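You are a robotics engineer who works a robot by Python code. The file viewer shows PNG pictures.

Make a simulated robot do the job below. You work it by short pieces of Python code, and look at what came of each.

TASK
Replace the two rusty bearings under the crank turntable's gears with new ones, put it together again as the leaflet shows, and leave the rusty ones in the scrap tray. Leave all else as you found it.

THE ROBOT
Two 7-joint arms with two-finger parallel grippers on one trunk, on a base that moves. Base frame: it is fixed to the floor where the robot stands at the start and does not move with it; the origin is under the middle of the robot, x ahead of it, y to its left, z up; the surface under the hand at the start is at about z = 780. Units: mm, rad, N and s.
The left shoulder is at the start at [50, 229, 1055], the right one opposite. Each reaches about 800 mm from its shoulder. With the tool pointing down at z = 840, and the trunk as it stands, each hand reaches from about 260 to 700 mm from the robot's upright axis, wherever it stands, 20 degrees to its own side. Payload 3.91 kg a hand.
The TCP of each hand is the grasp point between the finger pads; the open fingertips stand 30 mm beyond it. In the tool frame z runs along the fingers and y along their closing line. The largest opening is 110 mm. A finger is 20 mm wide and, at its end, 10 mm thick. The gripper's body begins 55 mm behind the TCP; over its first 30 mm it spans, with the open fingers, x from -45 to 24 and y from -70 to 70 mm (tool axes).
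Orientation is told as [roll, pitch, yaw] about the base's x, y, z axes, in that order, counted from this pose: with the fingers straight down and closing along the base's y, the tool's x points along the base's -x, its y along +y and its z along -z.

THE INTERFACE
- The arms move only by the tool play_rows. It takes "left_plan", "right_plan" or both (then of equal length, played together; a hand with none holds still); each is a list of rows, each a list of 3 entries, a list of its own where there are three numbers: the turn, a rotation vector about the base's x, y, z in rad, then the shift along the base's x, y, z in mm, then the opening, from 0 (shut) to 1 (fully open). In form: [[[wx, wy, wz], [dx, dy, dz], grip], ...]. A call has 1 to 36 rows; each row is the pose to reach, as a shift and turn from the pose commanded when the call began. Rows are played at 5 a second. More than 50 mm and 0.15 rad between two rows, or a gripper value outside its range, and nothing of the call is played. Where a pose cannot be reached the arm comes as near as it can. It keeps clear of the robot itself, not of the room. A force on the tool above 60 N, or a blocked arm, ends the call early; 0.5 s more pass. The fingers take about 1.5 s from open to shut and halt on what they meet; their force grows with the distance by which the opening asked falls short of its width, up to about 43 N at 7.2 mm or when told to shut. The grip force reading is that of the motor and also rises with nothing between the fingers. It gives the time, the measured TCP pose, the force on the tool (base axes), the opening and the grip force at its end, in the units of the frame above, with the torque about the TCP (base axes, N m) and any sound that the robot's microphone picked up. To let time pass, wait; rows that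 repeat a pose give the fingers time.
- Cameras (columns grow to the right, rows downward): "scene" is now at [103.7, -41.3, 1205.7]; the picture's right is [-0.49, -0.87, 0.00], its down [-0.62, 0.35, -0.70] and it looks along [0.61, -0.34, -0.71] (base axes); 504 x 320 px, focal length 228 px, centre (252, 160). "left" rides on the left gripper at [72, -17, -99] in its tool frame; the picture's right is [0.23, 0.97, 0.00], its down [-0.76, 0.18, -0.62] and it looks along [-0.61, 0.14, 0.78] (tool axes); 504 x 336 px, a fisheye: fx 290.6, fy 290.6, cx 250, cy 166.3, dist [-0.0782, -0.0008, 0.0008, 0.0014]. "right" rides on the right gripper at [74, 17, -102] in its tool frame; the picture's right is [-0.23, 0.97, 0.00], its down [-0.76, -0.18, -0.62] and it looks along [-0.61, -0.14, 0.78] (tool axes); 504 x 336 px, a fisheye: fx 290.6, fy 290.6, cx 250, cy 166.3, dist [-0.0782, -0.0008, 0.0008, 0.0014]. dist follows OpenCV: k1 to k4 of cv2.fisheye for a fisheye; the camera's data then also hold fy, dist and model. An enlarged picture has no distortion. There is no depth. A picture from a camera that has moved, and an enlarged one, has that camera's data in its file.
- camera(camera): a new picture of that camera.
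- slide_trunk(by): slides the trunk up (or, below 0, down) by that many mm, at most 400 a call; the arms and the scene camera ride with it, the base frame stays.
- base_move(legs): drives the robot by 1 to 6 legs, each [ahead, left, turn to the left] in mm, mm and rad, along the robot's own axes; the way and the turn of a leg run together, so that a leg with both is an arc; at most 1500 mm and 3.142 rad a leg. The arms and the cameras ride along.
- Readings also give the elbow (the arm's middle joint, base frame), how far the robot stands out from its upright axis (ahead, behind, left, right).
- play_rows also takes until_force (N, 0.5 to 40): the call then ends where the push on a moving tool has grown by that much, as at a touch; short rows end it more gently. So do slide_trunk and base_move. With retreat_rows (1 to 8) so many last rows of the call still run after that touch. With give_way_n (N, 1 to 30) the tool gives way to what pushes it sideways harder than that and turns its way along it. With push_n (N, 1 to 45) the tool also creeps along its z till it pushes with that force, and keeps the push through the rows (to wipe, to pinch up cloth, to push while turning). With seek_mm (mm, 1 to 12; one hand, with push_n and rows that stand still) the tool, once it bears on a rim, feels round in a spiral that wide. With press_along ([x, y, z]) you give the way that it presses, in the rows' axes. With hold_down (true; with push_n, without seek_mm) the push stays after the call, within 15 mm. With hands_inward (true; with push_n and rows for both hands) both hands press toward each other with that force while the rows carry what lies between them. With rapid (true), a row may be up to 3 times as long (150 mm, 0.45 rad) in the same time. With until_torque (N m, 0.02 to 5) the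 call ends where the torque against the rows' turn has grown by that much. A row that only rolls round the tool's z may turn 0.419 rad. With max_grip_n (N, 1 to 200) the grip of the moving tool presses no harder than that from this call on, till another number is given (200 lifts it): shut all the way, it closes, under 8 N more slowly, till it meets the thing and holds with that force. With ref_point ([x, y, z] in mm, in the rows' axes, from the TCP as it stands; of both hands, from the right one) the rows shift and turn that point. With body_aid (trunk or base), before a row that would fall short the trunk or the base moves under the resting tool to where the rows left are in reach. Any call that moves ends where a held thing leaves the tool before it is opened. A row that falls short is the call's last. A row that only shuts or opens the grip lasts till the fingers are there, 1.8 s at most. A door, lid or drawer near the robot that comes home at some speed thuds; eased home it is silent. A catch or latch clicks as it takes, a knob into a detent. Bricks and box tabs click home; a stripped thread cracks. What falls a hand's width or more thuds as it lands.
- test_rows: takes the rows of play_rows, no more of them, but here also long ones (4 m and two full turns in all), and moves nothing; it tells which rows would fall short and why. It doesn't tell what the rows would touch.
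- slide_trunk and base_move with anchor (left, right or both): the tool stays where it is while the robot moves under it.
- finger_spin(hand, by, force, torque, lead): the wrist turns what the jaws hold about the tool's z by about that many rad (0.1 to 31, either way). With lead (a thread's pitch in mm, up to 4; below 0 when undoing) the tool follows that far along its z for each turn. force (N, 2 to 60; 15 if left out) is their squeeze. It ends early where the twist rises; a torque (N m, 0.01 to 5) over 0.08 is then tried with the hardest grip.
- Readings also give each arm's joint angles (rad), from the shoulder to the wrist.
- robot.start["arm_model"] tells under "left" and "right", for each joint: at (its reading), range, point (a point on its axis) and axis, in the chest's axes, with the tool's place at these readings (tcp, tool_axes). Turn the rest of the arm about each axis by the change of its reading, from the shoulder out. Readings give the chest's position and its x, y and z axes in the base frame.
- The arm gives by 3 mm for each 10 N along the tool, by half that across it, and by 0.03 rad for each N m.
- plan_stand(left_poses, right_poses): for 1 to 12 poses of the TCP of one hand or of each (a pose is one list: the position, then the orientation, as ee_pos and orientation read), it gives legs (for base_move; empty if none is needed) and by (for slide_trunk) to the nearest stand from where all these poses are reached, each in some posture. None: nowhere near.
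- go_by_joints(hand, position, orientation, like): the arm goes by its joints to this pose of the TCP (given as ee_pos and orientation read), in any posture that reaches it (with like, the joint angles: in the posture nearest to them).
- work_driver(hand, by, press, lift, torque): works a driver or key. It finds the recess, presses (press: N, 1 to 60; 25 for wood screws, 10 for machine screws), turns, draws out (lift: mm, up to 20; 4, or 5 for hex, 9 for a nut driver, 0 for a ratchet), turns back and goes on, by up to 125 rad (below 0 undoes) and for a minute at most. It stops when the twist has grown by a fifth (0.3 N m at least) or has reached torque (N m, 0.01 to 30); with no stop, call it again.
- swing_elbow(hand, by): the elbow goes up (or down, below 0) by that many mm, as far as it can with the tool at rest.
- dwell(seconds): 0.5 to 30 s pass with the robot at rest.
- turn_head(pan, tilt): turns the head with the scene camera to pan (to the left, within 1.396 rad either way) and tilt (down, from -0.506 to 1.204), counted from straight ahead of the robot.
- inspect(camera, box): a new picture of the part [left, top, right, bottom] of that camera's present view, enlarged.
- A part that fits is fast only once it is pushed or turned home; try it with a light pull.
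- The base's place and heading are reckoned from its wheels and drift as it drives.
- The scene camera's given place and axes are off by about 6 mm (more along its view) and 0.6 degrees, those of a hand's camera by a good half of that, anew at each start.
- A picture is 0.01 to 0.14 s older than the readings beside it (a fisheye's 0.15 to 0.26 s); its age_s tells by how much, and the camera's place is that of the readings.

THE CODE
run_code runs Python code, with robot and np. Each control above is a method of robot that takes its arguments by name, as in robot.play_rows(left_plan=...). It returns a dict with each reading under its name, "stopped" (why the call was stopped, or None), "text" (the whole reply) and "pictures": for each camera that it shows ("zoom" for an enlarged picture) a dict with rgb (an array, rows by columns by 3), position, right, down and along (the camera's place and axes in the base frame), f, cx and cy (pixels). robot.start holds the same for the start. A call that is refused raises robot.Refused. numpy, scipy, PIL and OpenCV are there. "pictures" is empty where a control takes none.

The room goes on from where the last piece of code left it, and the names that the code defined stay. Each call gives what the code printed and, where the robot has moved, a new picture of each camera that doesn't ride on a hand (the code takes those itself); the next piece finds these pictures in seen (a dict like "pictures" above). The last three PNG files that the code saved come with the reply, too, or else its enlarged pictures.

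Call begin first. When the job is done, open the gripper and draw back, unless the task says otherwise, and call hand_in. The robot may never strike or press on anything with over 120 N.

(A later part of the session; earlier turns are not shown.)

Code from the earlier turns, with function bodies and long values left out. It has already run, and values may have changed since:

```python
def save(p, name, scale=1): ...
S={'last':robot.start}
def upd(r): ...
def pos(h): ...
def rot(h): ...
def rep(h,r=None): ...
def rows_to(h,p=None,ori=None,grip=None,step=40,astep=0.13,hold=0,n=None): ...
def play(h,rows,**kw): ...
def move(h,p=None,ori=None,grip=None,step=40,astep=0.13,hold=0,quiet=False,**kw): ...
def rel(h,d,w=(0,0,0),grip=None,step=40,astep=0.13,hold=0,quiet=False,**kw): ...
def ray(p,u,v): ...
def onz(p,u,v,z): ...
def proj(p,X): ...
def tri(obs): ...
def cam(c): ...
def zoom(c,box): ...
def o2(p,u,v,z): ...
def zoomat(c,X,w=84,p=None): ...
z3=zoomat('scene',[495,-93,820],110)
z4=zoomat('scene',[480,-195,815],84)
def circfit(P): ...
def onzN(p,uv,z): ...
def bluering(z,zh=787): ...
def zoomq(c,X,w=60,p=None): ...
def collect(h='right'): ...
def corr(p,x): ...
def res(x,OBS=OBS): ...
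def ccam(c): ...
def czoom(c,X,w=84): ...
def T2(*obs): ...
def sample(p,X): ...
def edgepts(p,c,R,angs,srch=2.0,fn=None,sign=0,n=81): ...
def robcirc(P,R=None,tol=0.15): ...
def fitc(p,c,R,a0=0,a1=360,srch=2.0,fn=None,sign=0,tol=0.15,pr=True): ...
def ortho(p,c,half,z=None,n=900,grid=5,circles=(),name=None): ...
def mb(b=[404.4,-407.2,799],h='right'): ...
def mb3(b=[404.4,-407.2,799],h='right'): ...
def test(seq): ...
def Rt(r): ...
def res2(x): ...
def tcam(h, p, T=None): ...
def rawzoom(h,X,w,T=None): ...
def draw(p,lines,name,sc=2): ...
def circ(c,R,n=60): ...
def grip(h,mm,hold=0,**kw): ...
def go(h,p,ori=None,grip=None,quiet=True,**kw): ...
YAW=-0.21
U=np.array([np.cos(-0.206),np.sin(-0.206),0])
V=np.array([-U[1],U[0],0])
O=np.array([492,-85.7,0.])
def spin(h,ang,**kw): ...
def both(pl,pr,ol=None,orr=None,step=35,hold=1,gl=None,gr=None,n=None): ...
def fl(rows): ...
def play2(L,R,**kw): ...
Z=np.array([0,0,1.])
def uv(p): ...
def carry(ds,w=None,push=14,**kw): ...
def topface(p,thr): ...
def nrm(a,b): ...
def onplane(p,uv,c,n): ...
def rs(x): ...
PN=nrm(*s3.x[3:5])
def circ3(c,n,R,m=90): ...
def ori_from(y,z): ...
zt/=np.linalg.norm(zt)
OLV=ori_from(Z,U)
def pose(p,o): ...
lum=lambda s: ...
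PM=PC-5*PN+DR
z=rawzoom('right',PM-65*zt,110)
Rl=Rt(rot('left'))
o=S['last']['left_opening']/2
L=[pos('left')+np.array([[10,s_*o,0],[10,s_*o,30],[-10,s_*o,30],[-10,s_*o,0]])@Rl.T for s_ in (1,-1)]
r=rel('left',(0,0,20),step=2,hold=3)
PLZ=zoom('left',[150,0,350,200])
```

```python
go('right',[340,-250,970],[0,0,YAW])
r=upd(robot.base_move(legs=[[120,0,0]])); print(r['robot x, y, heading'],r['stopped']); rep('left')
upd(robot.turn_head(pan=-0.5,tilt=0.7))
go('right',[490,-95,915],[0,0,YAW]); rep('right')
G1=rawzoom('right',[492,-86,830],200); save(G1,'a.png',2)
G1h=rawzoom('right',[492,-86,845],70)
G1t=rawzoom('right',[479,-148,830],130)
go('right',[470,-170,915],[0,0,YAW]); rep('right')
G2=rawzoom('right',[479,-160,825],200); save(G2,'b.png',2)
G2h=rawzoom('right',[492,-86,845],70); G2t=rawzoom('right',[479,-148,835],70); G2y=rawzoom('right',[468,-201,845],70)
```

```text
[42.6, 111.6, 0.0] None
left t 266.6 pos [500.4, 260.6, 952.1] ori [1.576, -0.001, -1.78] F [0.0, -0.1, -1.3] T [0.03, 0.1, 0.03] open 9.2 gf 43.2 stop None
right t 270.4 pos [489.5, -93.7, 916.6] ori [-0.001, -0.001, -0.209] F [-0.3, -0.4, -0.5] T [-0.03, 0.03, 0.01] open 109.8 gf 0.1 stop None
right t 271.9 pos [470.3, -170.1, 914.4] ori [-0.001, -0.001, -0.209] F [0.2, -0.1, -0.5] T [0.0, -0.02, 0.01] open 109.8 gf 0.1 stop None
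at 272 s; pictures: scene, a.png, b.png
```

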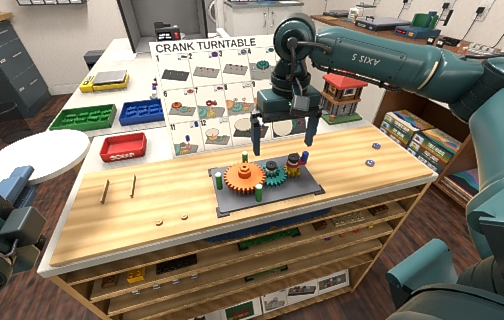

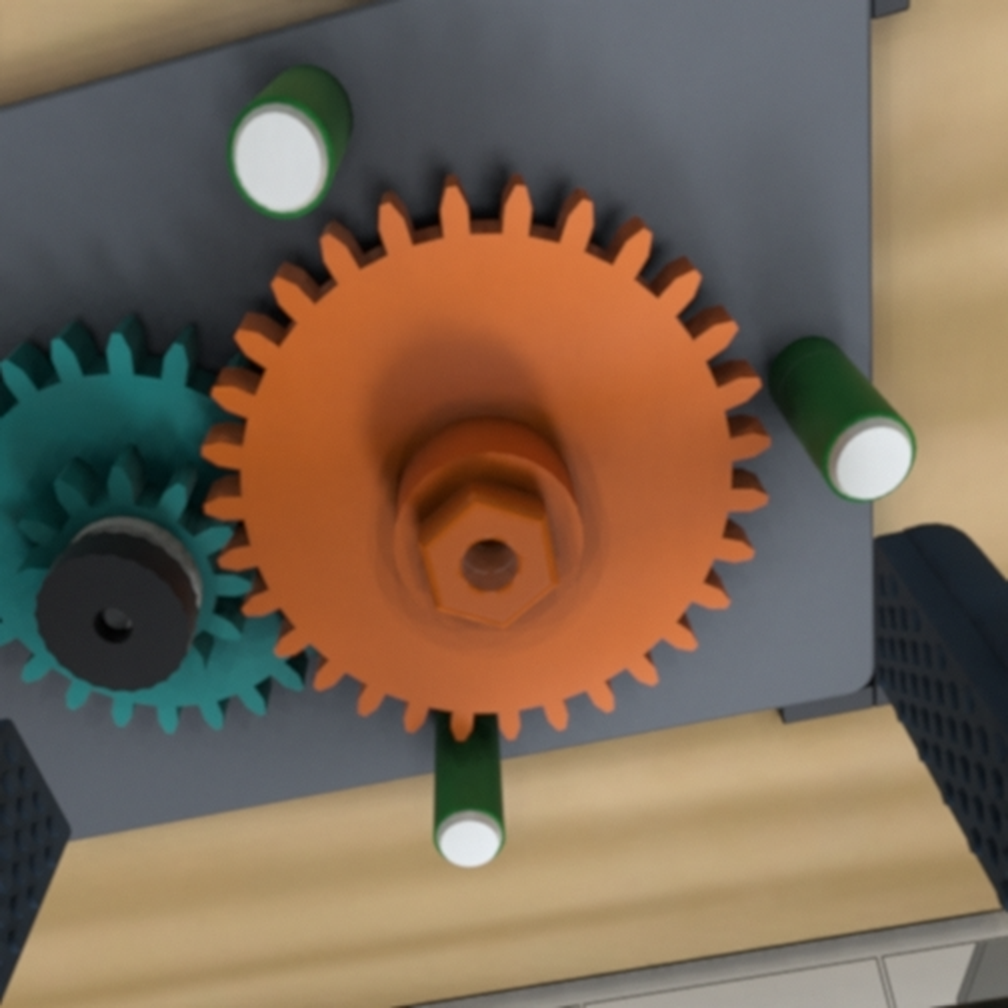

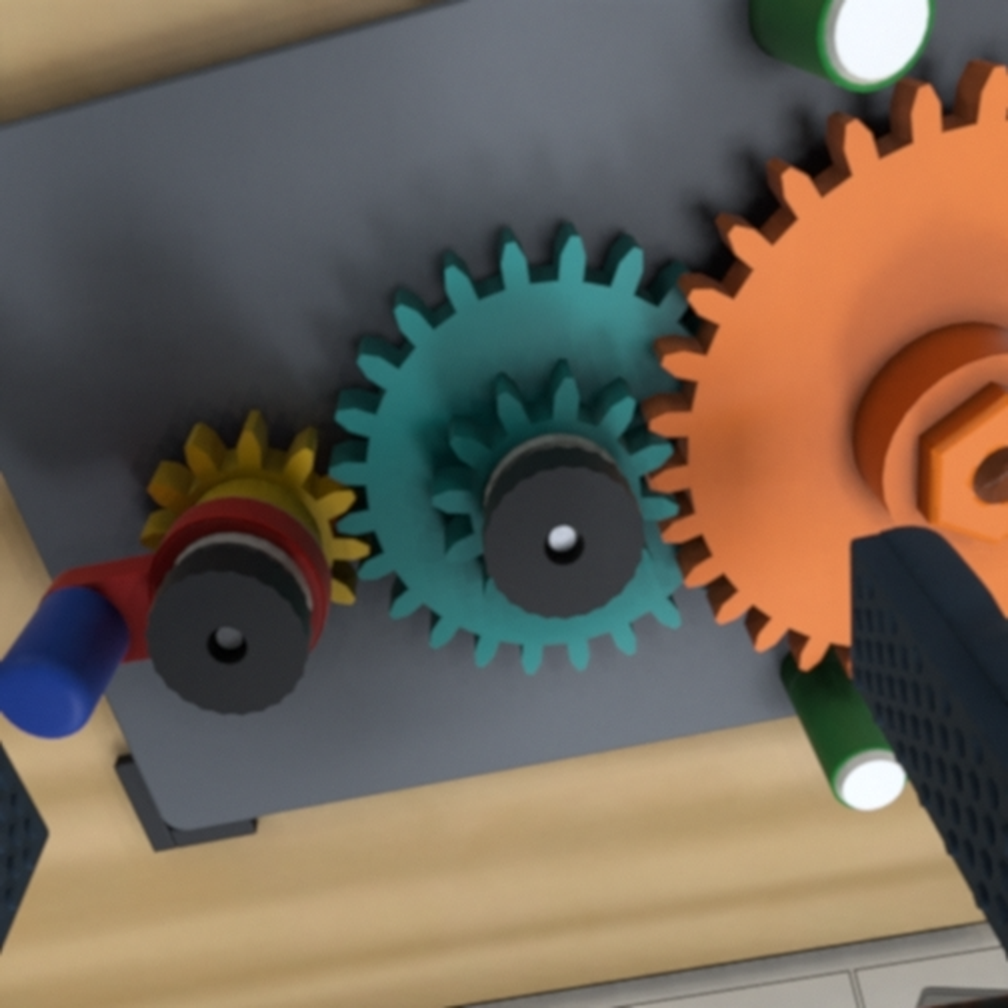

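```python
print('O hole',T2((G1,488,566),(G2,1000,478)))
print('T hole',T2((G1,114,625),(G2,563,544)))
print('post front',T2((G1,280,162),(G2,878,30)),'back',T2((G1,470,842),(G2,869,782)))
print('Y', o2(G2,227,645,853),' left post',o2(G1,872,461,844.5))
print('O tooth',T2((G1,204,451),(G2,645,420)),T2((G1,240,611),(G2,688,580)))
def hgt(p,u,v,c,R):
    o,d=ray(p,u/2,v/2); L=np.linalg.norm(np.array(c[:2])-o[:2])-R
    return o[2]+d[2]*L/np.hypot(d[0],d[1])
cY=onz(z4,330,22,853); print(cY)
cY=np.array([466,-199]); 
h0=hgt(z4,660,44,cY,0); print(h0)
for n,u,v,R in [('nut top',660,68,12.7),('nut bot',655,149,12.7),('neck bot',650,165,8),('washer top',645,179,12),('washer bot',645,205,12),('crank top',640,219,15),('crank bot',635,279,15),('hub bot',628,389,12.5),('tooth top',616,405,21),('tooth bot',605,494,21)]:
    print(n,round(hgt(z4,u,v,cY,R)-h0+853,1))
cT=cY+54*V[:2]
for n,u,v,R in [('T nut top (side)',330,147,0),('T nut bot',235,250,12.7),('neck bot',232,263,8),('washer top',230,283,12),('washer bot',230,307,12),('small top',205,324,21),('small bot',205,417,21),('big top',255,468,39),('big bot',255,558,39)]:
    print(n,round(hgt(z4,u,v,cT,R)-h0+853,1))
cO=cY+117*V[:2]
for n,u,v,R in [('O top',470,390,48),('O bot',473,457,48),('plat top',480,245,70),('plat bot',480,316,70)]:
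    print(n,round(hgt(z3,u,v,cO,R)-h0+853,1))
```

```text
O hole (array([490.39, -86.09, 854.63]), [0.2927683620098213, 0.29276836200976025])
T hole (array([ 477.13, -146.97,  847.48]), [0.5460887978113661, 0.5460887978113725])
post front (array([431.63, -89.31, 846.58]), [0.12527400063003397, 0.1252740006299448]) back (array([ 543.59, -113.1 ,  846.27]), [0.6774818763034522, 0.6774818763034158])
Y [ 467.6  -200.78  853.  ]  left post [503.94 -27.99 844.5 ]
O tooth (array([ 468.38, -127.65,  825.41]), [3.7498796245101125, 3.749879624510021]) (array([ 488.69, -130.03,  844.24]), [3.240465237456753, 3.2404652374567027])
[ 461.13 -203.99  853.  ]
852.5449902765598
nut top 853.2
nut bot 844.2
neck bot 841.3
washer top 840.6
washer bot 837.7
crank top 836.8
crank bot 829.8
hub bot 815.7
tooth top 816.4
tooth bot 805.2
T nut top (side) 842.5
T nut bot 833.8
neck bot 831.0
washer top 829.8
washer bot 826.9
small top 827.6
small bot 816.4
big top 816.5
big bot 805.5
O top 827.1
O bot 817.1
plat top 853.3
plat bot 844.2
at 272 s; pictures: none, as the robot has not moved
```

```python
def P(u,v,z=0): return O+u*U+v*V+z*Z
go('right',P(45,160,900),[0,0,YAW],grip=30/110)
go('right',P(45,160,828),[0,0,YAW],step=20)
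zs=[]
for k in range(3):
    r=rel('right',(0,0,-10),step=0.5,until_force=2.0); upd(robot.dwell(seconds=0.5)); 
    f=S['last'].get('right_mean force',S['last']['right_ft_force']); print(f,pos('right')); zs.append(pos('right')[2])
    rel('right',(0,0,4),hold=1,quiet=True)
print(r['text'])
```

```text
right t 279.1 pos [569.8, 62.9, 821.7] ori [-0.002, 0.001, -0.208] F [0.1, 0.4, 0.8] T [0.04, -0.02, 0.03] open 30.1 gf 0.5 stop stopped in row 13 (right hand): the force on the tool changed by as much as was asked; the commanded pose now lies on the row's line, as far along as the tool got
[-0.05, 0.24, 0.43] [568.1  62.1 823. ]
right t 283.0 pos [569.0, 62.3, 822.6] ori [-0.002, 0.001, -0.208] F [0.3, 0.5, 0.4] T [0.01, -0.02, 0.02] open 30.1 gf 0.0 stop stopped in row 12 (right hand): the force on the tool changed by as much as was asked; the commanded pose now lies on the row's line, as far along as the tool got
[-0.25, -0.26, 0.49] [569.   62.3 822.6]
right t 286.8 pos [568.5, 62.3, 822.2] ori [-0.002, 0.001, -0.208] F [-0.1, -0.5, 0.7] T [-0.01, 0.0, -0.01] open 30.1 gf 0.1 stop stopped in row 11 (right hand): the force on the tool changed by as much as was asked; the commanded pose now lies on the row's line, as far along as the tool got
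[-0.27, 0.01, -0.02] [568.5  62.3 822.2]
time: 286.8
left_ee_pos: [501.1, 260.9, 952.3]
left_orientation: [1.576, -0.001, -1.78]
left_ft_force: [0.0, -0.2, -0.9]
left_wrist_torque: [0.01, 0.07, 0.01]
left_opening: 9.2
left_grasp_force: 42.9
left_joint angles: [1.791, 0.909, -2.171, 2.47, -0.339, -1.375, 0.379]
left_elbow: [295.4, 577.8, 1061.6]
right_ee_pos: [568.5, 62.3, 822.2]
right_orientation: [-0.002, 0.001, -0.208]
right_ft_force: [-0.1, -0.5, 0.7]
right_wrist_torque: [-0.01, 0.0, -0.01]
right_opening: 30.1
right_grasp_force: 0.1
right_joint angles: [1.548, 0.29, -1.592, 1.314, -1.585, 1.543, -1.908]
right_elbow: [395.3, -182.9, 1021.5]
right joints allow a turn about the tool's z of: [4.887, -1.047]
trunk travel left (down, up): [-250.0, 253.0]
robot x, y, heading: [42.2, 115.5, -0.005]
stands out: [573.0, 295.0, 532.0, 360.0]
chest position: [43.5, 116.1, 1029.1]
chest axes: [[1.0, -0.0004, 0.0], [0.0004, 1.0, 0.0], [0.0, 0.0, 1.0]]
head pan, tilt: [-0.497, 0.7]
stopped in row 11 (right hand): the force on the tool changed by as much as was asked; the commanded pose now lies on the row's line, as far along as the tool got
at 288 s; pictures: scene
```

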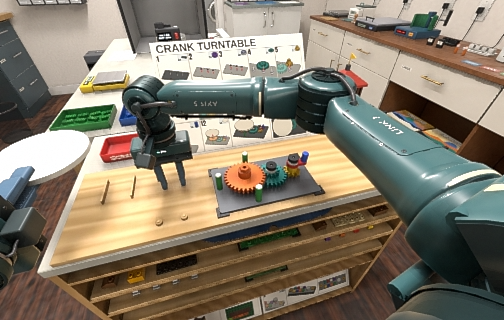

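```python
red=lambda s:s[:,0]
def hover(xy,z,yaw=None,op=None,zsafe=905):
    yaw=YAW if yaw is None else yaw
    p=pos('right')
    if np.linalg.norm(p[:2]-np.array(xy[:2]))>6:
        if p[2]<zsafe-2: rel('right',(0,0,zsafe-p[2]),step=20,quiet=True)
        move('right',[xy[0],xy[1],max(zsafe,z)],[0,0,yaw],grip=None if op is None else op/110,step=25,quiet=True)
    go('right',[xy[0],xy[1],z],[0,0,yaw],grip=None if op is None else op/110,step=12)
    rep('right')
hover(O,888,op=46)
z=rawzoom('right',O+845*Z,84); H0=z
c,r_=fitc(z,O+850*Z,4.35,srch=2.5,fn=red,sign=1); print(c-z['tcp'])
draw(z,[circ(c,r_),circ([c[0],c[1],843],14),circ([c[0],c[1],827],14)],'a.png')
```

```text
right t 292.9 pos [492.3, -84.2, 889.4] ori [-0.001, -0.002, -0.215] F [0.4, -0.5, 0.1] T [0.02, 0.01, 0.0] open 46.1 gf 0.1 stop None
circle [492.77 -85.15] z 850.0 R 4.41 e 0.055 173 / 180
[ -0.4   -1.12 -39.57]
at 293 s; pictures: scene, a.png
```

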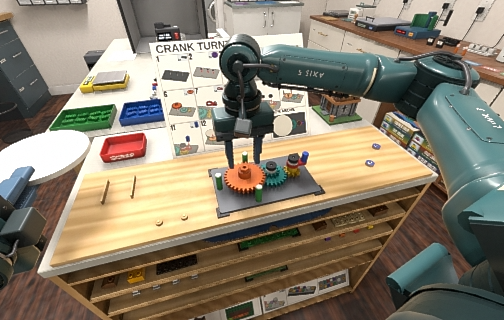

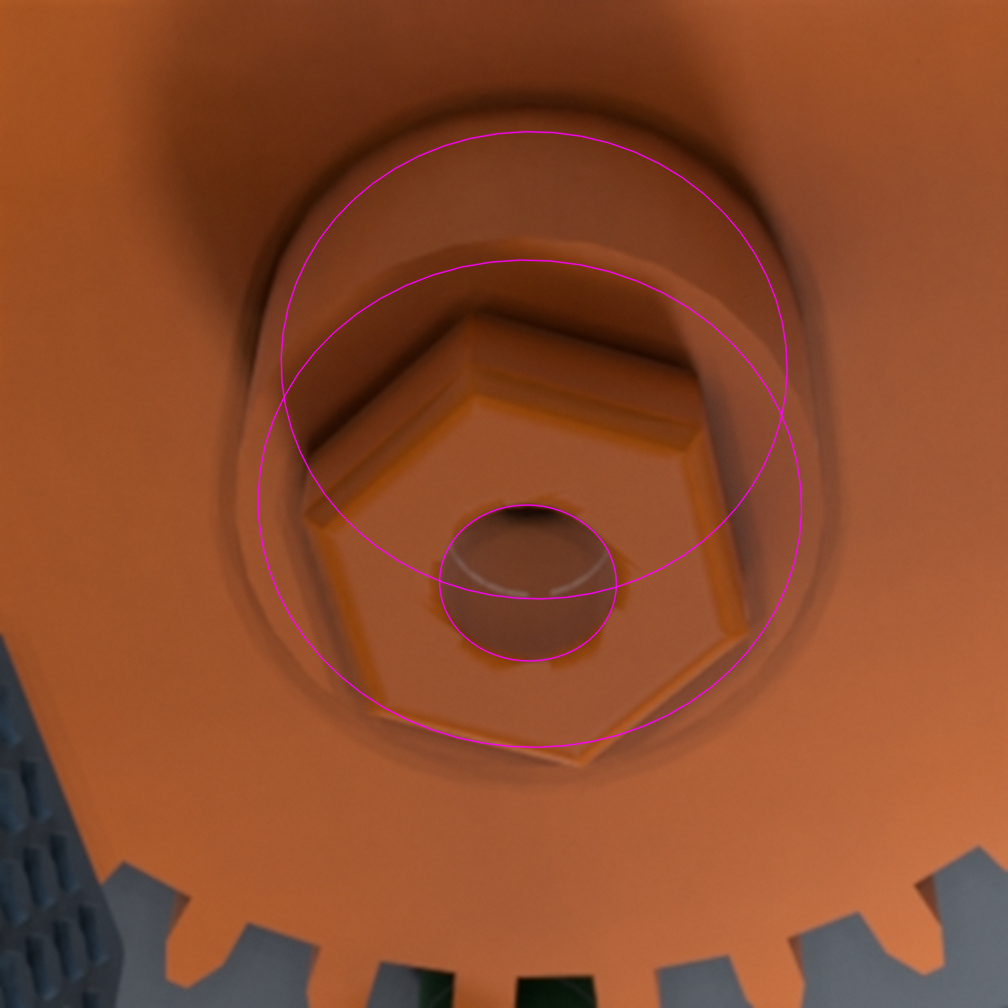

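```python
rel('right',(-0.4,-1.1,-29),step=5,hold=1,until_force=4)
def close(h='right',seq=None,**kw):
    o=S['last'][h+'_opening']
    r=play(h,[[(0,0,0),(0,0,0),m/110] for m in seq]+[[(0,0,0),(0,0,0),0]]*3,**kw); rep(h); print('   mean',r.get(h+'_mean force')); return r
close(seq=[38,33,29,25])
OG0=rawzoom('right',O+835*Z,230); OG0h=rawzoom('right',O+845*Z,84); OGpose=(pos('right'),rot('right'))
save(OG0,'a.png',2)
r=rel('right',(0,0,12),step=1,hold=2,until_force=8)
save(zoomat('scene',O+830*Z,100),'b.png',2)
```

```text
right t 294.5 pos [492.3, -85.9, 859.7] ori [-0.001, -0.002, -0.215] F [0.2, 1.5, 0.1] T [0.0, 0.03, 0.0] open 46.1 gf 0.1 stop None
right t 296.5 pos [492.5, -85.8, 859.8] ori [-0.002, -0.001, -0.207] F [0.2, 0.0, -0.7] T [0.03, -0.01, 0.0] open 28.6 gf 41.9 stop None
   mean [0.05, -0.01, 0.12]
right t 299.5 pos [491.1, -86.5, 872.2] ori [-0.002, -0.001, -0.207] F [-0.2, 0.3, 0.1] T [-0.02, -0.01, 0.0] open 28.6 gf 41.9 stop None
at 300 s; pictures: scene, a.png, b.png
```

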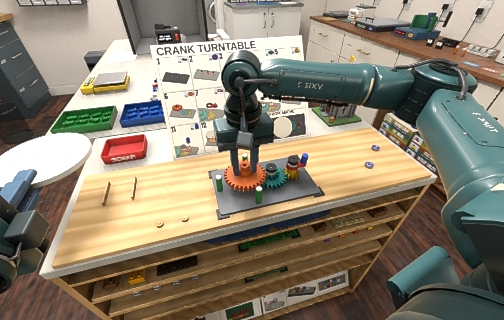

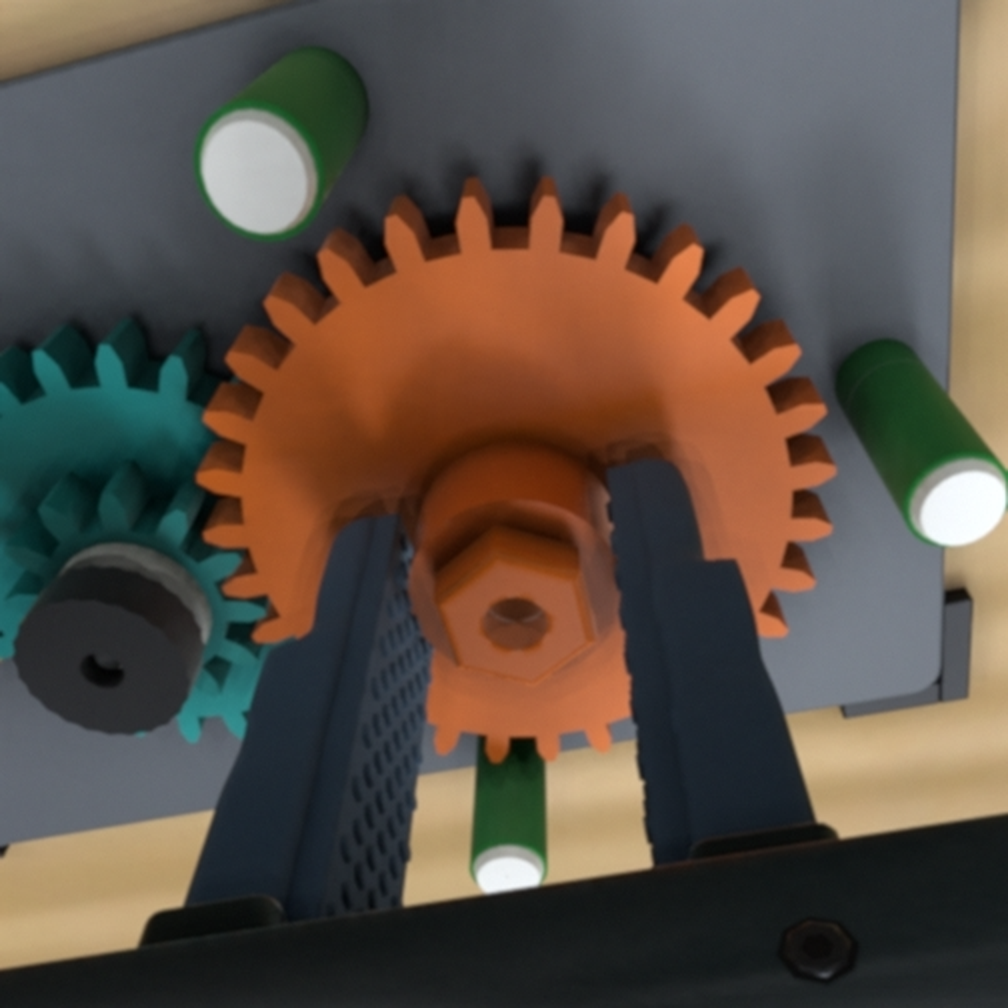

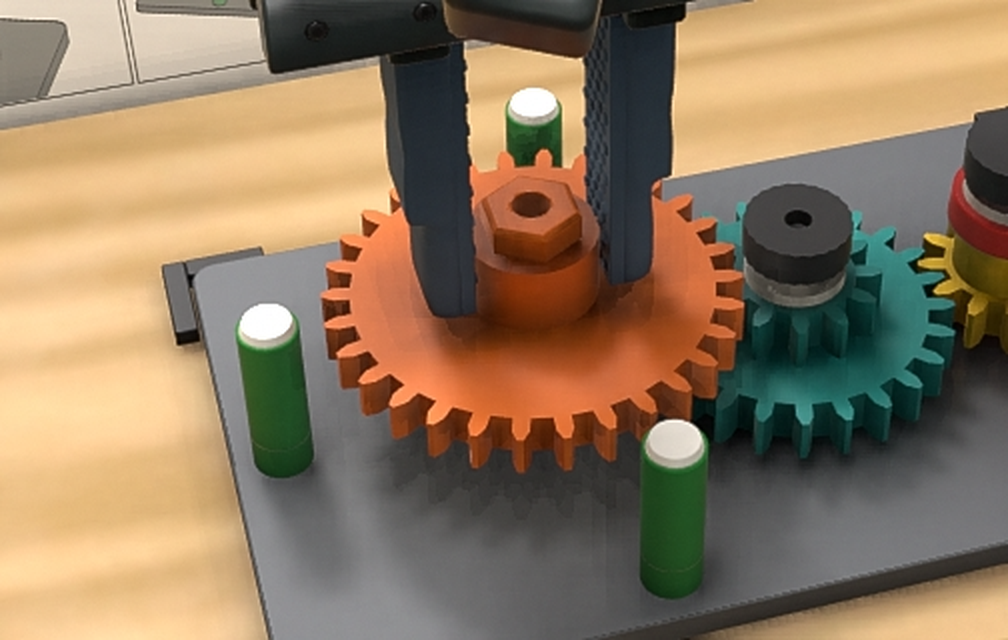

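```python
r=rel('right',(0,0,28),step=2,hold=1,until_force=8)
OG1=rawzoom('right',pos('right')-25*Z,230)
r=rel('right',(0,0,30),step=5,hold=1,until_force=8)
save(zoomat('scene',O+835*Z,100),'b.png',2)
```

```text
right t 302.1 pos [491.5, -86.8, 890.3] ori [-0.002, -0.001, -0.207] F [-0.2, -0.5, 0.6] T [0.01, -0.03, 0.02] open 0.0 gf 33.4 stop stopped in row 11 (right hand): the held thing left the tool; the commanded pose is now the measured one
right t 303.8 pos [490.9, -86.4, 920.5] ori [0.0, -0.001, -0.207] F [0.0, -1.0, -0.3] T [-0.01, 0.02, 0.01] open 0.0 gf 33.7 stop None
at 304 s; pictures: scene, b.png
```

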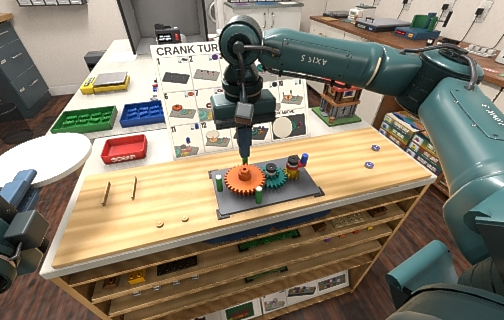

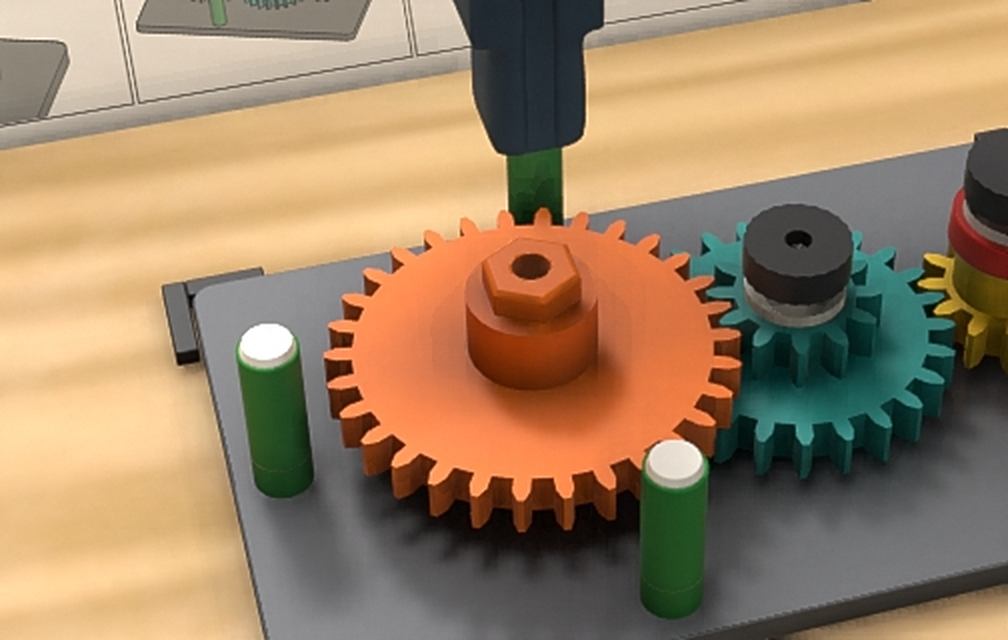

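```python
grip('right',46,1)
hover(O,888,op=46)
z=rawzoom('right',O+845*Z,84)
c,r_=fitc(z,O+850*Z,4.35,srch=2.5,fn=red,sign=1); d=c-z['tcp']; print(d)
rel('right',(d[0],d[1],858.5-z['tcp'][2]),step=5,hold=1,until_force=4)
close(seq=[38,33,29,25])
def inhand(zt_,R,fn=red,sign=1,srch=2.5,w=84,a0=0,a1=360,c0=(0,0)):
    z=rawzoom('right',np.array([0,0,zt_]),w,T=np.zeros(3))
    c,r_=fitc(z,np.array([c0[0],c0[1],zt_]),R,a0,a1,srch=srch,fn=fn,sign=sign); return c,r_,z
c,r_,z=inhand(-8.5,4.4)
for k in range(6):
    r=rel('right',(0,0,4),step=1,hold=3,until_force=8); print(r.get('right_mean force'))
    if r['stopped']: break
    c,r_,z=inhand(-8.5,4.4)
save(zoomat('scene',O+835*Z,100),'b.png',2)
save(rawzoom('right',pos('right')-25*Z,230),'a.png',2)
```

```text
right t 306.4 pos [492.5, -86.3, 889.4] ori [0.0, -0.001, -0.207] F [0.6, -0.3, 0.2] T [-0.02, -0.01, 0.0] open 45.5 gf 0.1 stop None
circle [493.17 -85.64] z 850.0 R 4.44 e 0.056 175 / 180
[  0.22  -0.8  -39.37]
right t 308.2 pos [494.3, -86.7, 857.9] ori [-0.002, -0.001, -0.207] F [-0.8, -0.1, -0.7] T [0.02, -0.04, 0.0] open 45.5 gf 0.0 stop None
right t 310.0 pos [494.4, -86.7, 858.0] ori [-0.002, -0.001, -0.207] F [0.0, -0.3, 0.4] T [-0.03, 0.0, -0.03] open 29.1 gf 42.3 stop None
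   mean [0.0, -0.01, 0.18]
circle [-0.29 -0.58] z -8.5 R 4.50 e 0.065 148 / 180
right t 311.6 pos [493.1, -86.4, 861.4] ori [-0.002, -0.001, -0.207] F [-0.4, -0.1, -0.6] T [0.02, 0.0, 0.02] open 29.1 gf 43.0 stop None
[0.52, -0.02, -0.54]
circle [-0.28 -0.55] z -8.5 R 4.49 e 0.063 134 / 180
right t 313.2 pos [494.5, -86.2, 865.1] ori [-0.002, -0.002, -0.207] F [0.9, -0.8, -0.7] T [-0.05, -0.06, 0.01] open 29.1 gf 42.8 stop None
[1.72, -1.16, -1.18]
circle [-0.33 -0.5 ] z -8.5 R 4.44 e 0.064 128 / 180
right t 314.8 pos [493.0, -85.9, 869.0] ori [-0.002, -0.001, -0.207] F [-0.5, 0.4, -0.4] T [0.0, -0.01, 0.01] open 29.1 gf 42.1 stop None
[-0.66, 0.22, -0.84]
circle [-0.28 -0.51] z -8.5 R 4.48 e 0.071 122 / 180
right t 316.4 pos [492.1, -86.1, 873.5] ori [-0.002, -0.001, -0.207] F [1.0, 0.0, -0.5] T [0.02, 0.0, -0.03] open 29.1 gf 42.3 stop None
[0.08, -0.16, -1.01]
circle [-0.34 -0.45] z -8.5 R 4.42 e 0.075 124 / 180
right t 318.0 pos [491.9, -86.3, 877.1] ori [-0.002, -0.001, -0.207] F [-0.2, 0.1, -1.3] T [-0.01, 0.01, 0.0] open 29.1 gf 42.4 stop None
[-0.15, -0.18, -0.67]
circle [-0.28 -0.49] z -8.5 R 4.48 e 0.075 108 / 180
right t 319.6 pos [492.0, -86.2, 881.6] ori [-0.002, -0.001, -0.207] F [-0.5, 0.2, 0.2] T [0.0, -0.01, 0.01] open 29.1 gf 42.3 stop None
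[-0.02, -0.02, -0.89]
circle [-0.01 -0.79] z -8.5 R 4.82 e 0.068 99 / 180
at 320 s; pictures: scene, b.png, a.png
```

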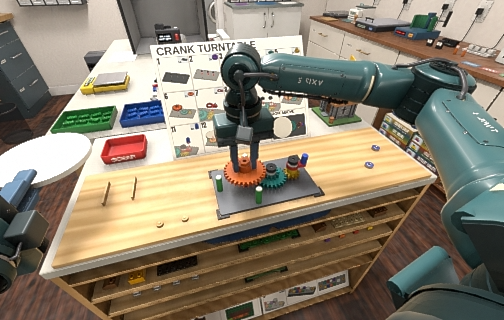

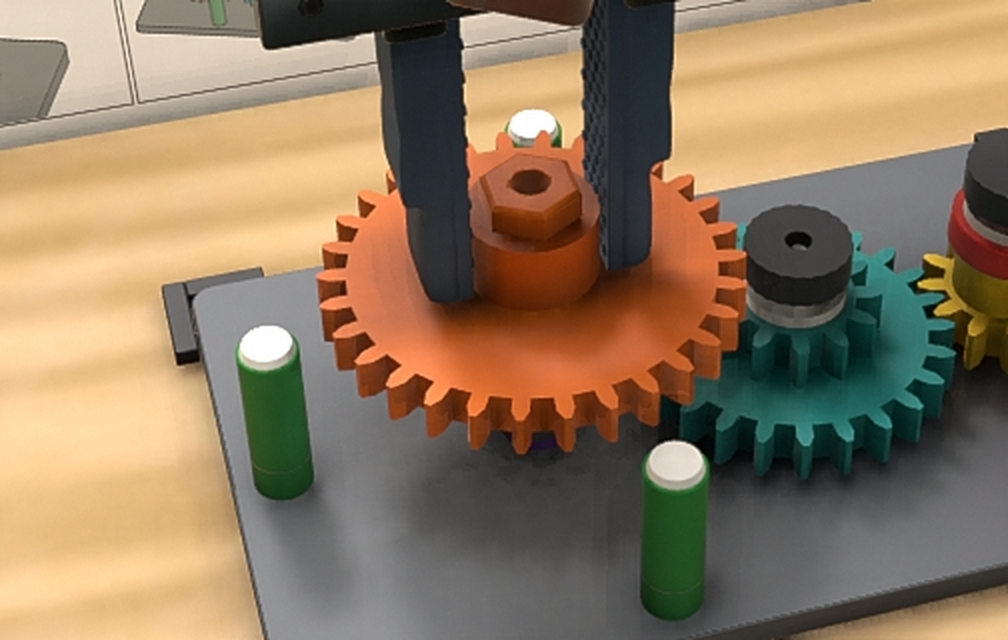

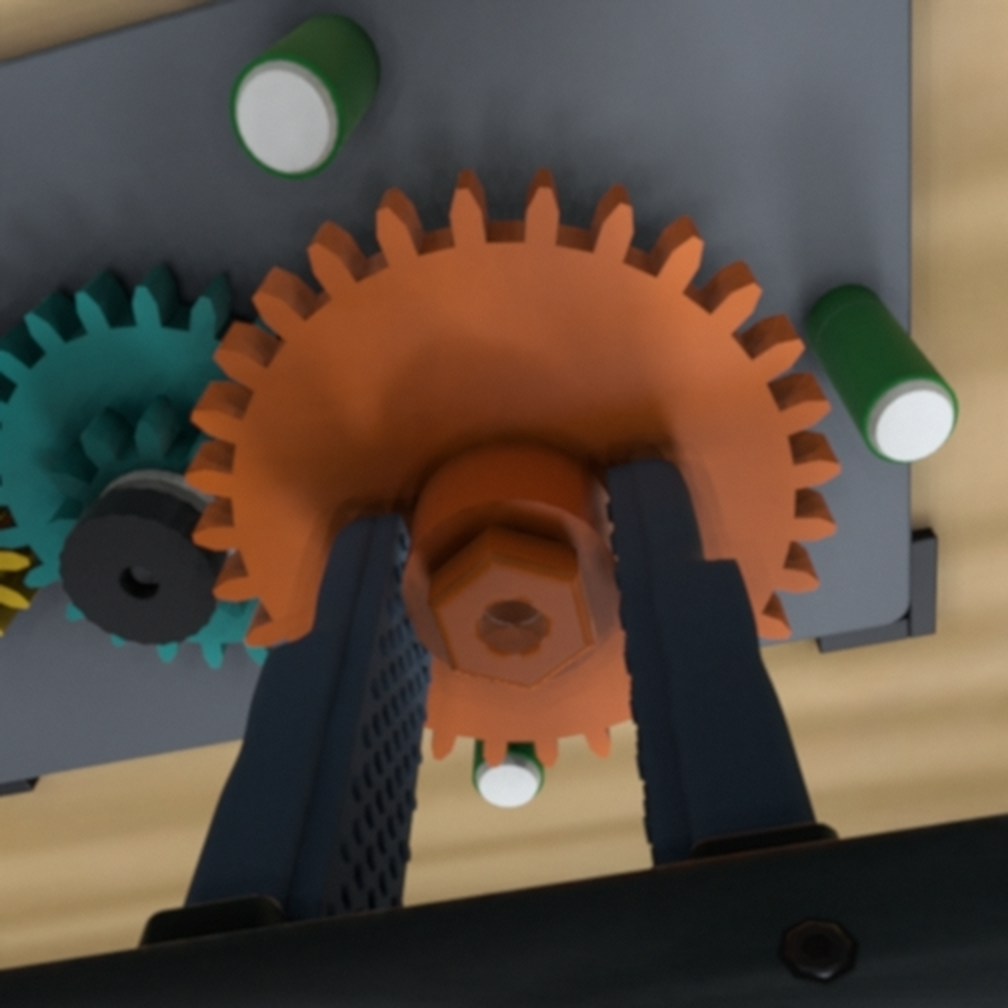

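```python
for k in range(6):
    r=rel('right',(0,0,3),step=1,hold=3,until_force=8); print(r.get('right_mean force'))
    if r['stopped']: break
    c,r_,z=inhand(-8.5,4.4)
save(zoomat('scene',O+835*Z,100),'b.png',2)
save(rawzoom('right',pos('right')-25*Z,230),'a.png',2)
```

```text
right t 321.0 pos [490.8, -86.5, 886.2] ori [-0.002, -0.001, -0.207] F [0.0, -0.2, -0.6] T [-0.03, 0.01, 0.02] open 29.1 gf 42.7 stop None
[-0.4, 0.39, -0.82]
circle [ 0.1  -0.67] z -8.5 R 4.84 e 0.076 103 / 180
right t 322.4 pos [492.2, -86.0, 886.9] ori [-0.002, -0.001, -0.207] F [-0.5, -0.6, -0.7] T [0.0, -0.01, 0.0] open 29.1 gf 42.8 stop None
[0.13, 0.04, -0.69]
circle [ 0.09 -0.64] z -8.5 R 4.82 e 0.075 93 / 180
right t 323.8 pos [493.0, -86.9, 890.3] ori [-0.002, -0.001, -0.207] F [-0.1, -1.0, -0.3] T [0.01, 0.02, 0.03] open 29.1 gf 42.7 stop None
[0.34, 0.38, -0.56]
circle [-0.23 -0.63] z -8.5 R 4.55 e 0.064 94 / 180
right t 325.2 pos [493.3, -87.4, 892.6] ori [-0.002, -0.001, -0.207] F [-0.1, 0.2, 0.5] T [0.02, 0.0, -0.02] open 29.1 gf 42.6 stop None
[0.15, 0.18, -0.5]
circle [-0.27 -0.6 ] z -8.5 R 4.52 e 0.057 159 / 180
right t 326.6 pos [493.9, -85.8, 897.0] ori [-0.002, -0.001, -0.207] F [0.3, -0.1, -0.6] T [-0.01, 0.01, 0.02] open 29.1 gf 42.3 stop None
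[-0.23, -0.36, -0.98]
circle [-0.26 -0.6 ] z -8.5 R 4.53 e 0.042 176 / 180
right t 328.0 pos [491.1, -85.6, 900.2] ori [-0.002, -0.001, -0.207] F [-1.0, -0.6, -0.9] T [0.01, 0.05, 0.0] open 29.1 gf 42.2 stop None
[-0.13, 0.22, -0.51]
circle [-0.25 -0.61] z -8.5 R 4.52 e 0.032 180 / 180
at 328 s; pictures: scene, b.png, a.png
```

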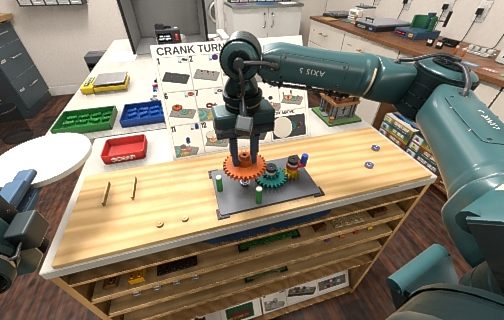

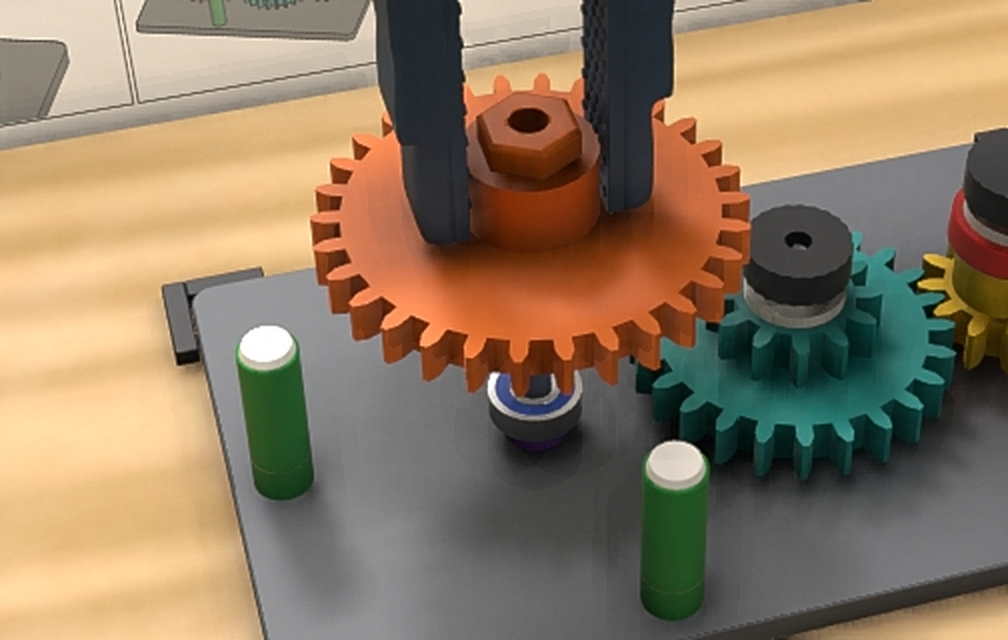

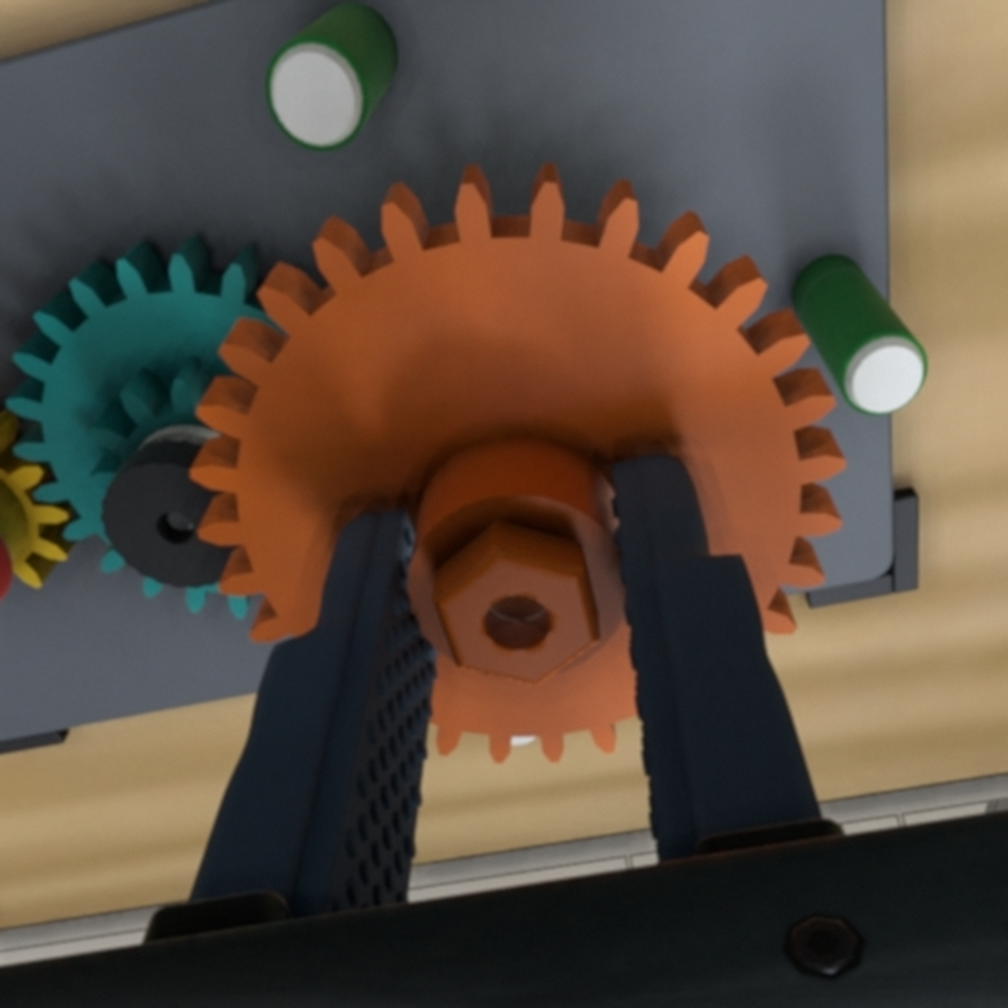

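```python
class Stop(Exception): pass
def chk(r):
    if r['stopped']: raise Stop(r['stopped'])
    return r
chk(rel('right',(0,0,14),step=3,quiet=True))
PARK={'orange':P(45,160)}
chk(move('right',PARK['orange']+914*Z,step=10,hold=1))
chk(move('right',PARK['orange']+851*Z,step=6,hold=1))
r=rel('right',(0,0,-10),step=0.7,until_force=2.5)
```

```text
right t 333.1 pos [568.6, 62.2, 911.7] ori [-0.002, -0.001, -0.207] F [-0.3, 0.2, -0.8] T [-0.04, 0.0, 0.0] open 29.1 gf 42.6 stop None
right t 335.7 pos [568.5, 62.3, 852.4] ori [-0.002, -0.001, -0.207] F [-0.9, 0.0, -0.2] T [-0.01, -0.01, 0.02] open 29.1 gf 42.5 stop None
right t 339.2 pos [568.9, 62.3, 845.3] ori [-0.002, -0.001, -0.207] F [-0.9, 0.5, -0.3] T [0.04, -0.01, 0.02] open 29.1 gf 42.6 stop stopped in row 15 (right hand): the force on the tool changed by as much as was asked; the commanded pose now lies on the row's line, as far along as the tool got
at 339 s; pictures: scene
```

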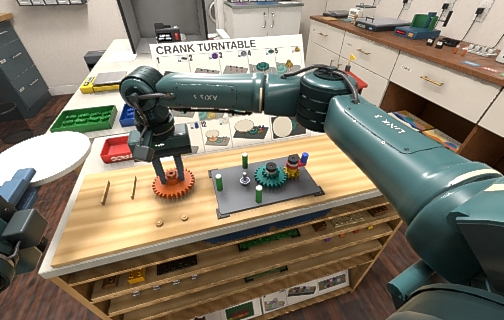

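```python
def release(w,to,h='right'):
    r=play(h,[[(0,0,0),(0,0,0),m/110] for m in (w-5,w-2,w+2,to,to)]); rep(h); return r
release(30,44)
rel('right',(0,0,55),step=8,quiet=True)
hover(O,880,op=60)
z=rawzoom('right',O+820*Z,100); save(z,'a.png',2); AX0=z
f=bluering(z,812); print(f)
save(zoomat('scene',O+825*Z,84),'b.png',2)
```

```text
right t 340.4 pos [568.9, 60.5, 844.8] ori [0.0, -0.001, -0.207] F [-0.5, 0.0, -0.4] T [0.0, 0.02, 0.02] open 44.5 gf 0.0 stop None
right t 346.1 pos [491.6, -85.4, 880.7] ori [0.0, -0.002, -0.217] F [-0.3, -0.3, -0.5] T [-0.01, -0.01, -0.01] open 59.6 gf 0.0 stop None
None
at 346 s; pictures: scene, a.png, b.png
```

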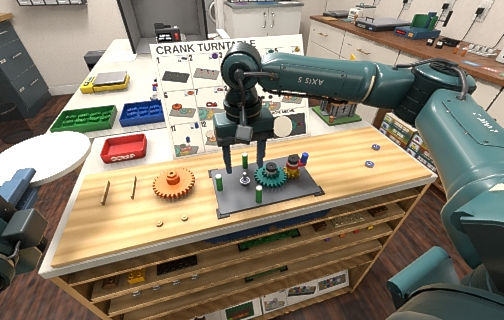

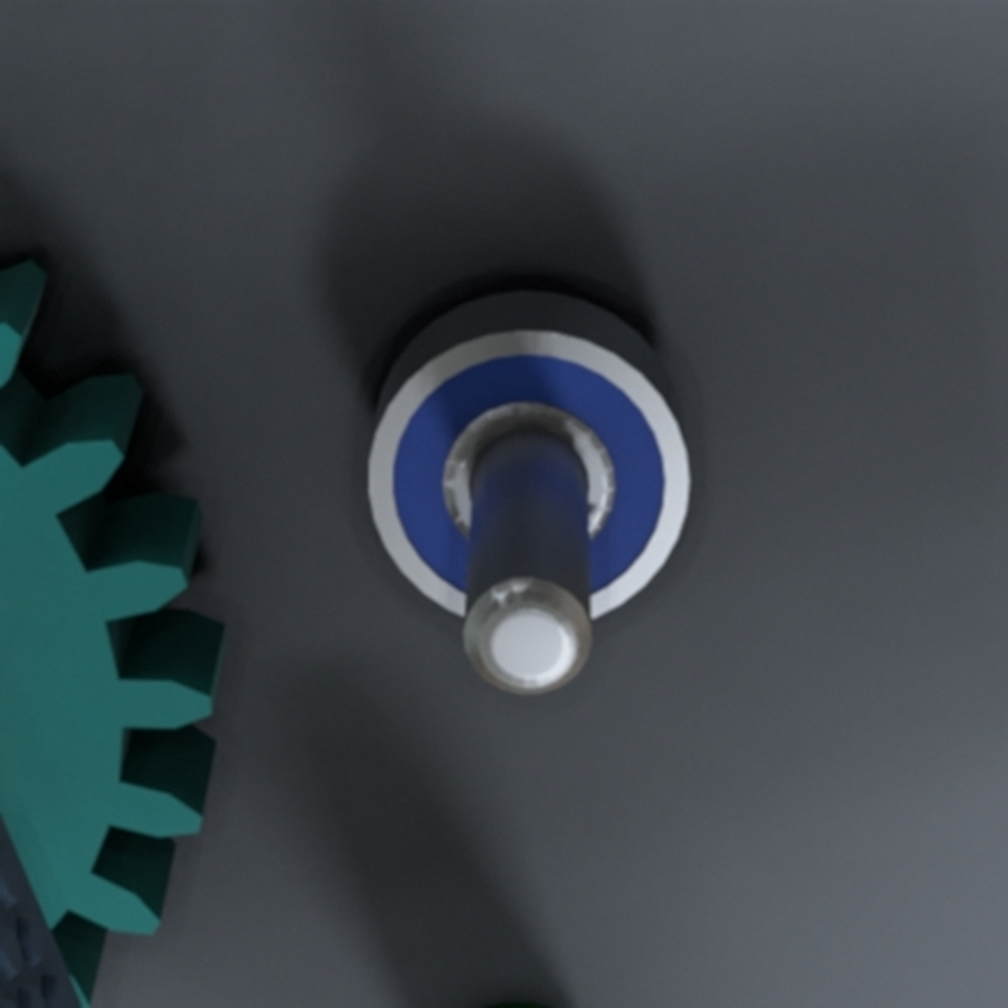

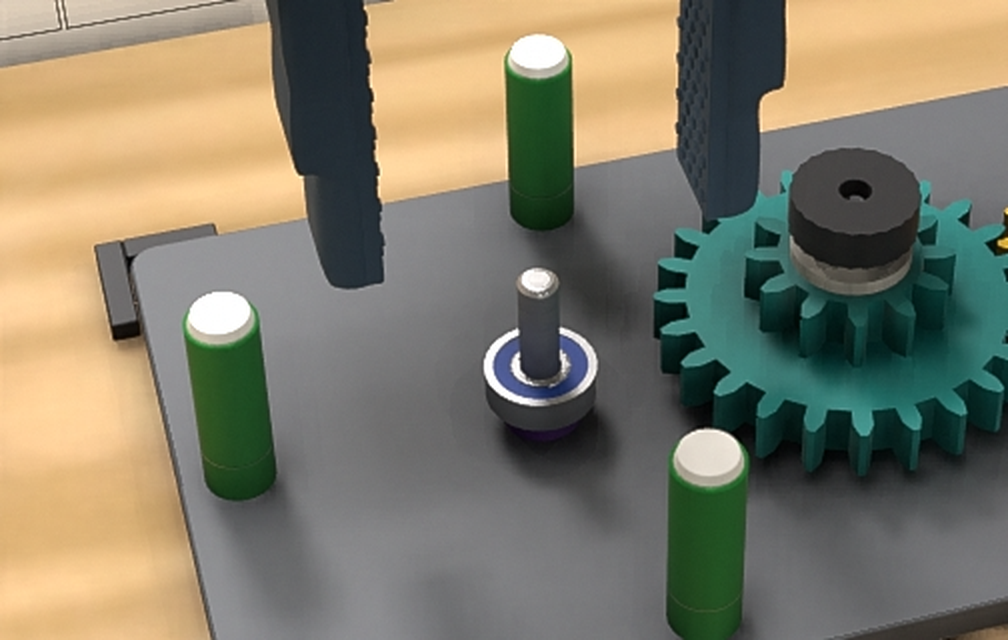

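```python
blue=lambda s:s[:,2]-s[:,0]
def depthfix(z,c,r,Rtrue): return z['position']+(c-z['position'])*Rtrue/r
c,r_=fitc(AX0,O+812*Z,9.3,40,320,srch=1.2,fn=blue,sign=-1); print(depthfix(AX0,c,r_,9.305),AX0['tcp'])
c2,r2=fitc(AX0,c,11,40,320,srch=0.8,fn=lum,sign=-1)
for zz in (833,835,837): print(zz,o2(AX0,529,646,zz),np.linalg.norm(o2(AX0,464,636,zz-1.5)-o2(AX0,593,636,zz-1.5)))
T=O-63*V; Y=O-117*V
hover(T,880,op=40)
z=rawzoom('right',T+838*Z,84); NT0=z
c,r_=fitc(z,T+843*Z,12.7,-100,100,srch=2.5,fn=lum,sign=1,tol=0.25); print(c-z['tcp'])
ch,rh=fitc(z,c,3.2,srch=1,fn=lum,sign=1)
draw(z,[circ(c,r_),circ(ch,rh),circ([c[0],c[1],834],r_)],'a.png')
```

```text
circle [492.58 -84.72] z 812.0 R 9.35 e 0.041 139 / 140
[492.25 -84.55 812.78] [492.74 -84.   880.36]
circle [492.72 -84.71] z 812.0 R 11.20 e 0.029 137 / 140
833 [493.82 -84.93 833.  ] 8.287293324205274
835 [492.85 -84.43 835.  ] 8.178898557074328
837 [491.87 -83.94 837.  ] 8.070503789943347
right t 349.4 pos [479.6, -145.6, 878.3] ori [-0.007, 0.0, -0.207] F [-1.5, -0.2, -0.5] T [0.02, -0.01, 0.0] open 40.4 gf 0.1 stop None
circle [ 477.8  -147.51] z 843.0 R 12.68 e 0.111 95 / 100
[ -2.13  -2.34 -35.49]
circle [ 477.8  -147.51] z 843.0 R 3.27 e 0.046 118 / 180
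at 349 s; pictures: scene, a.png
```

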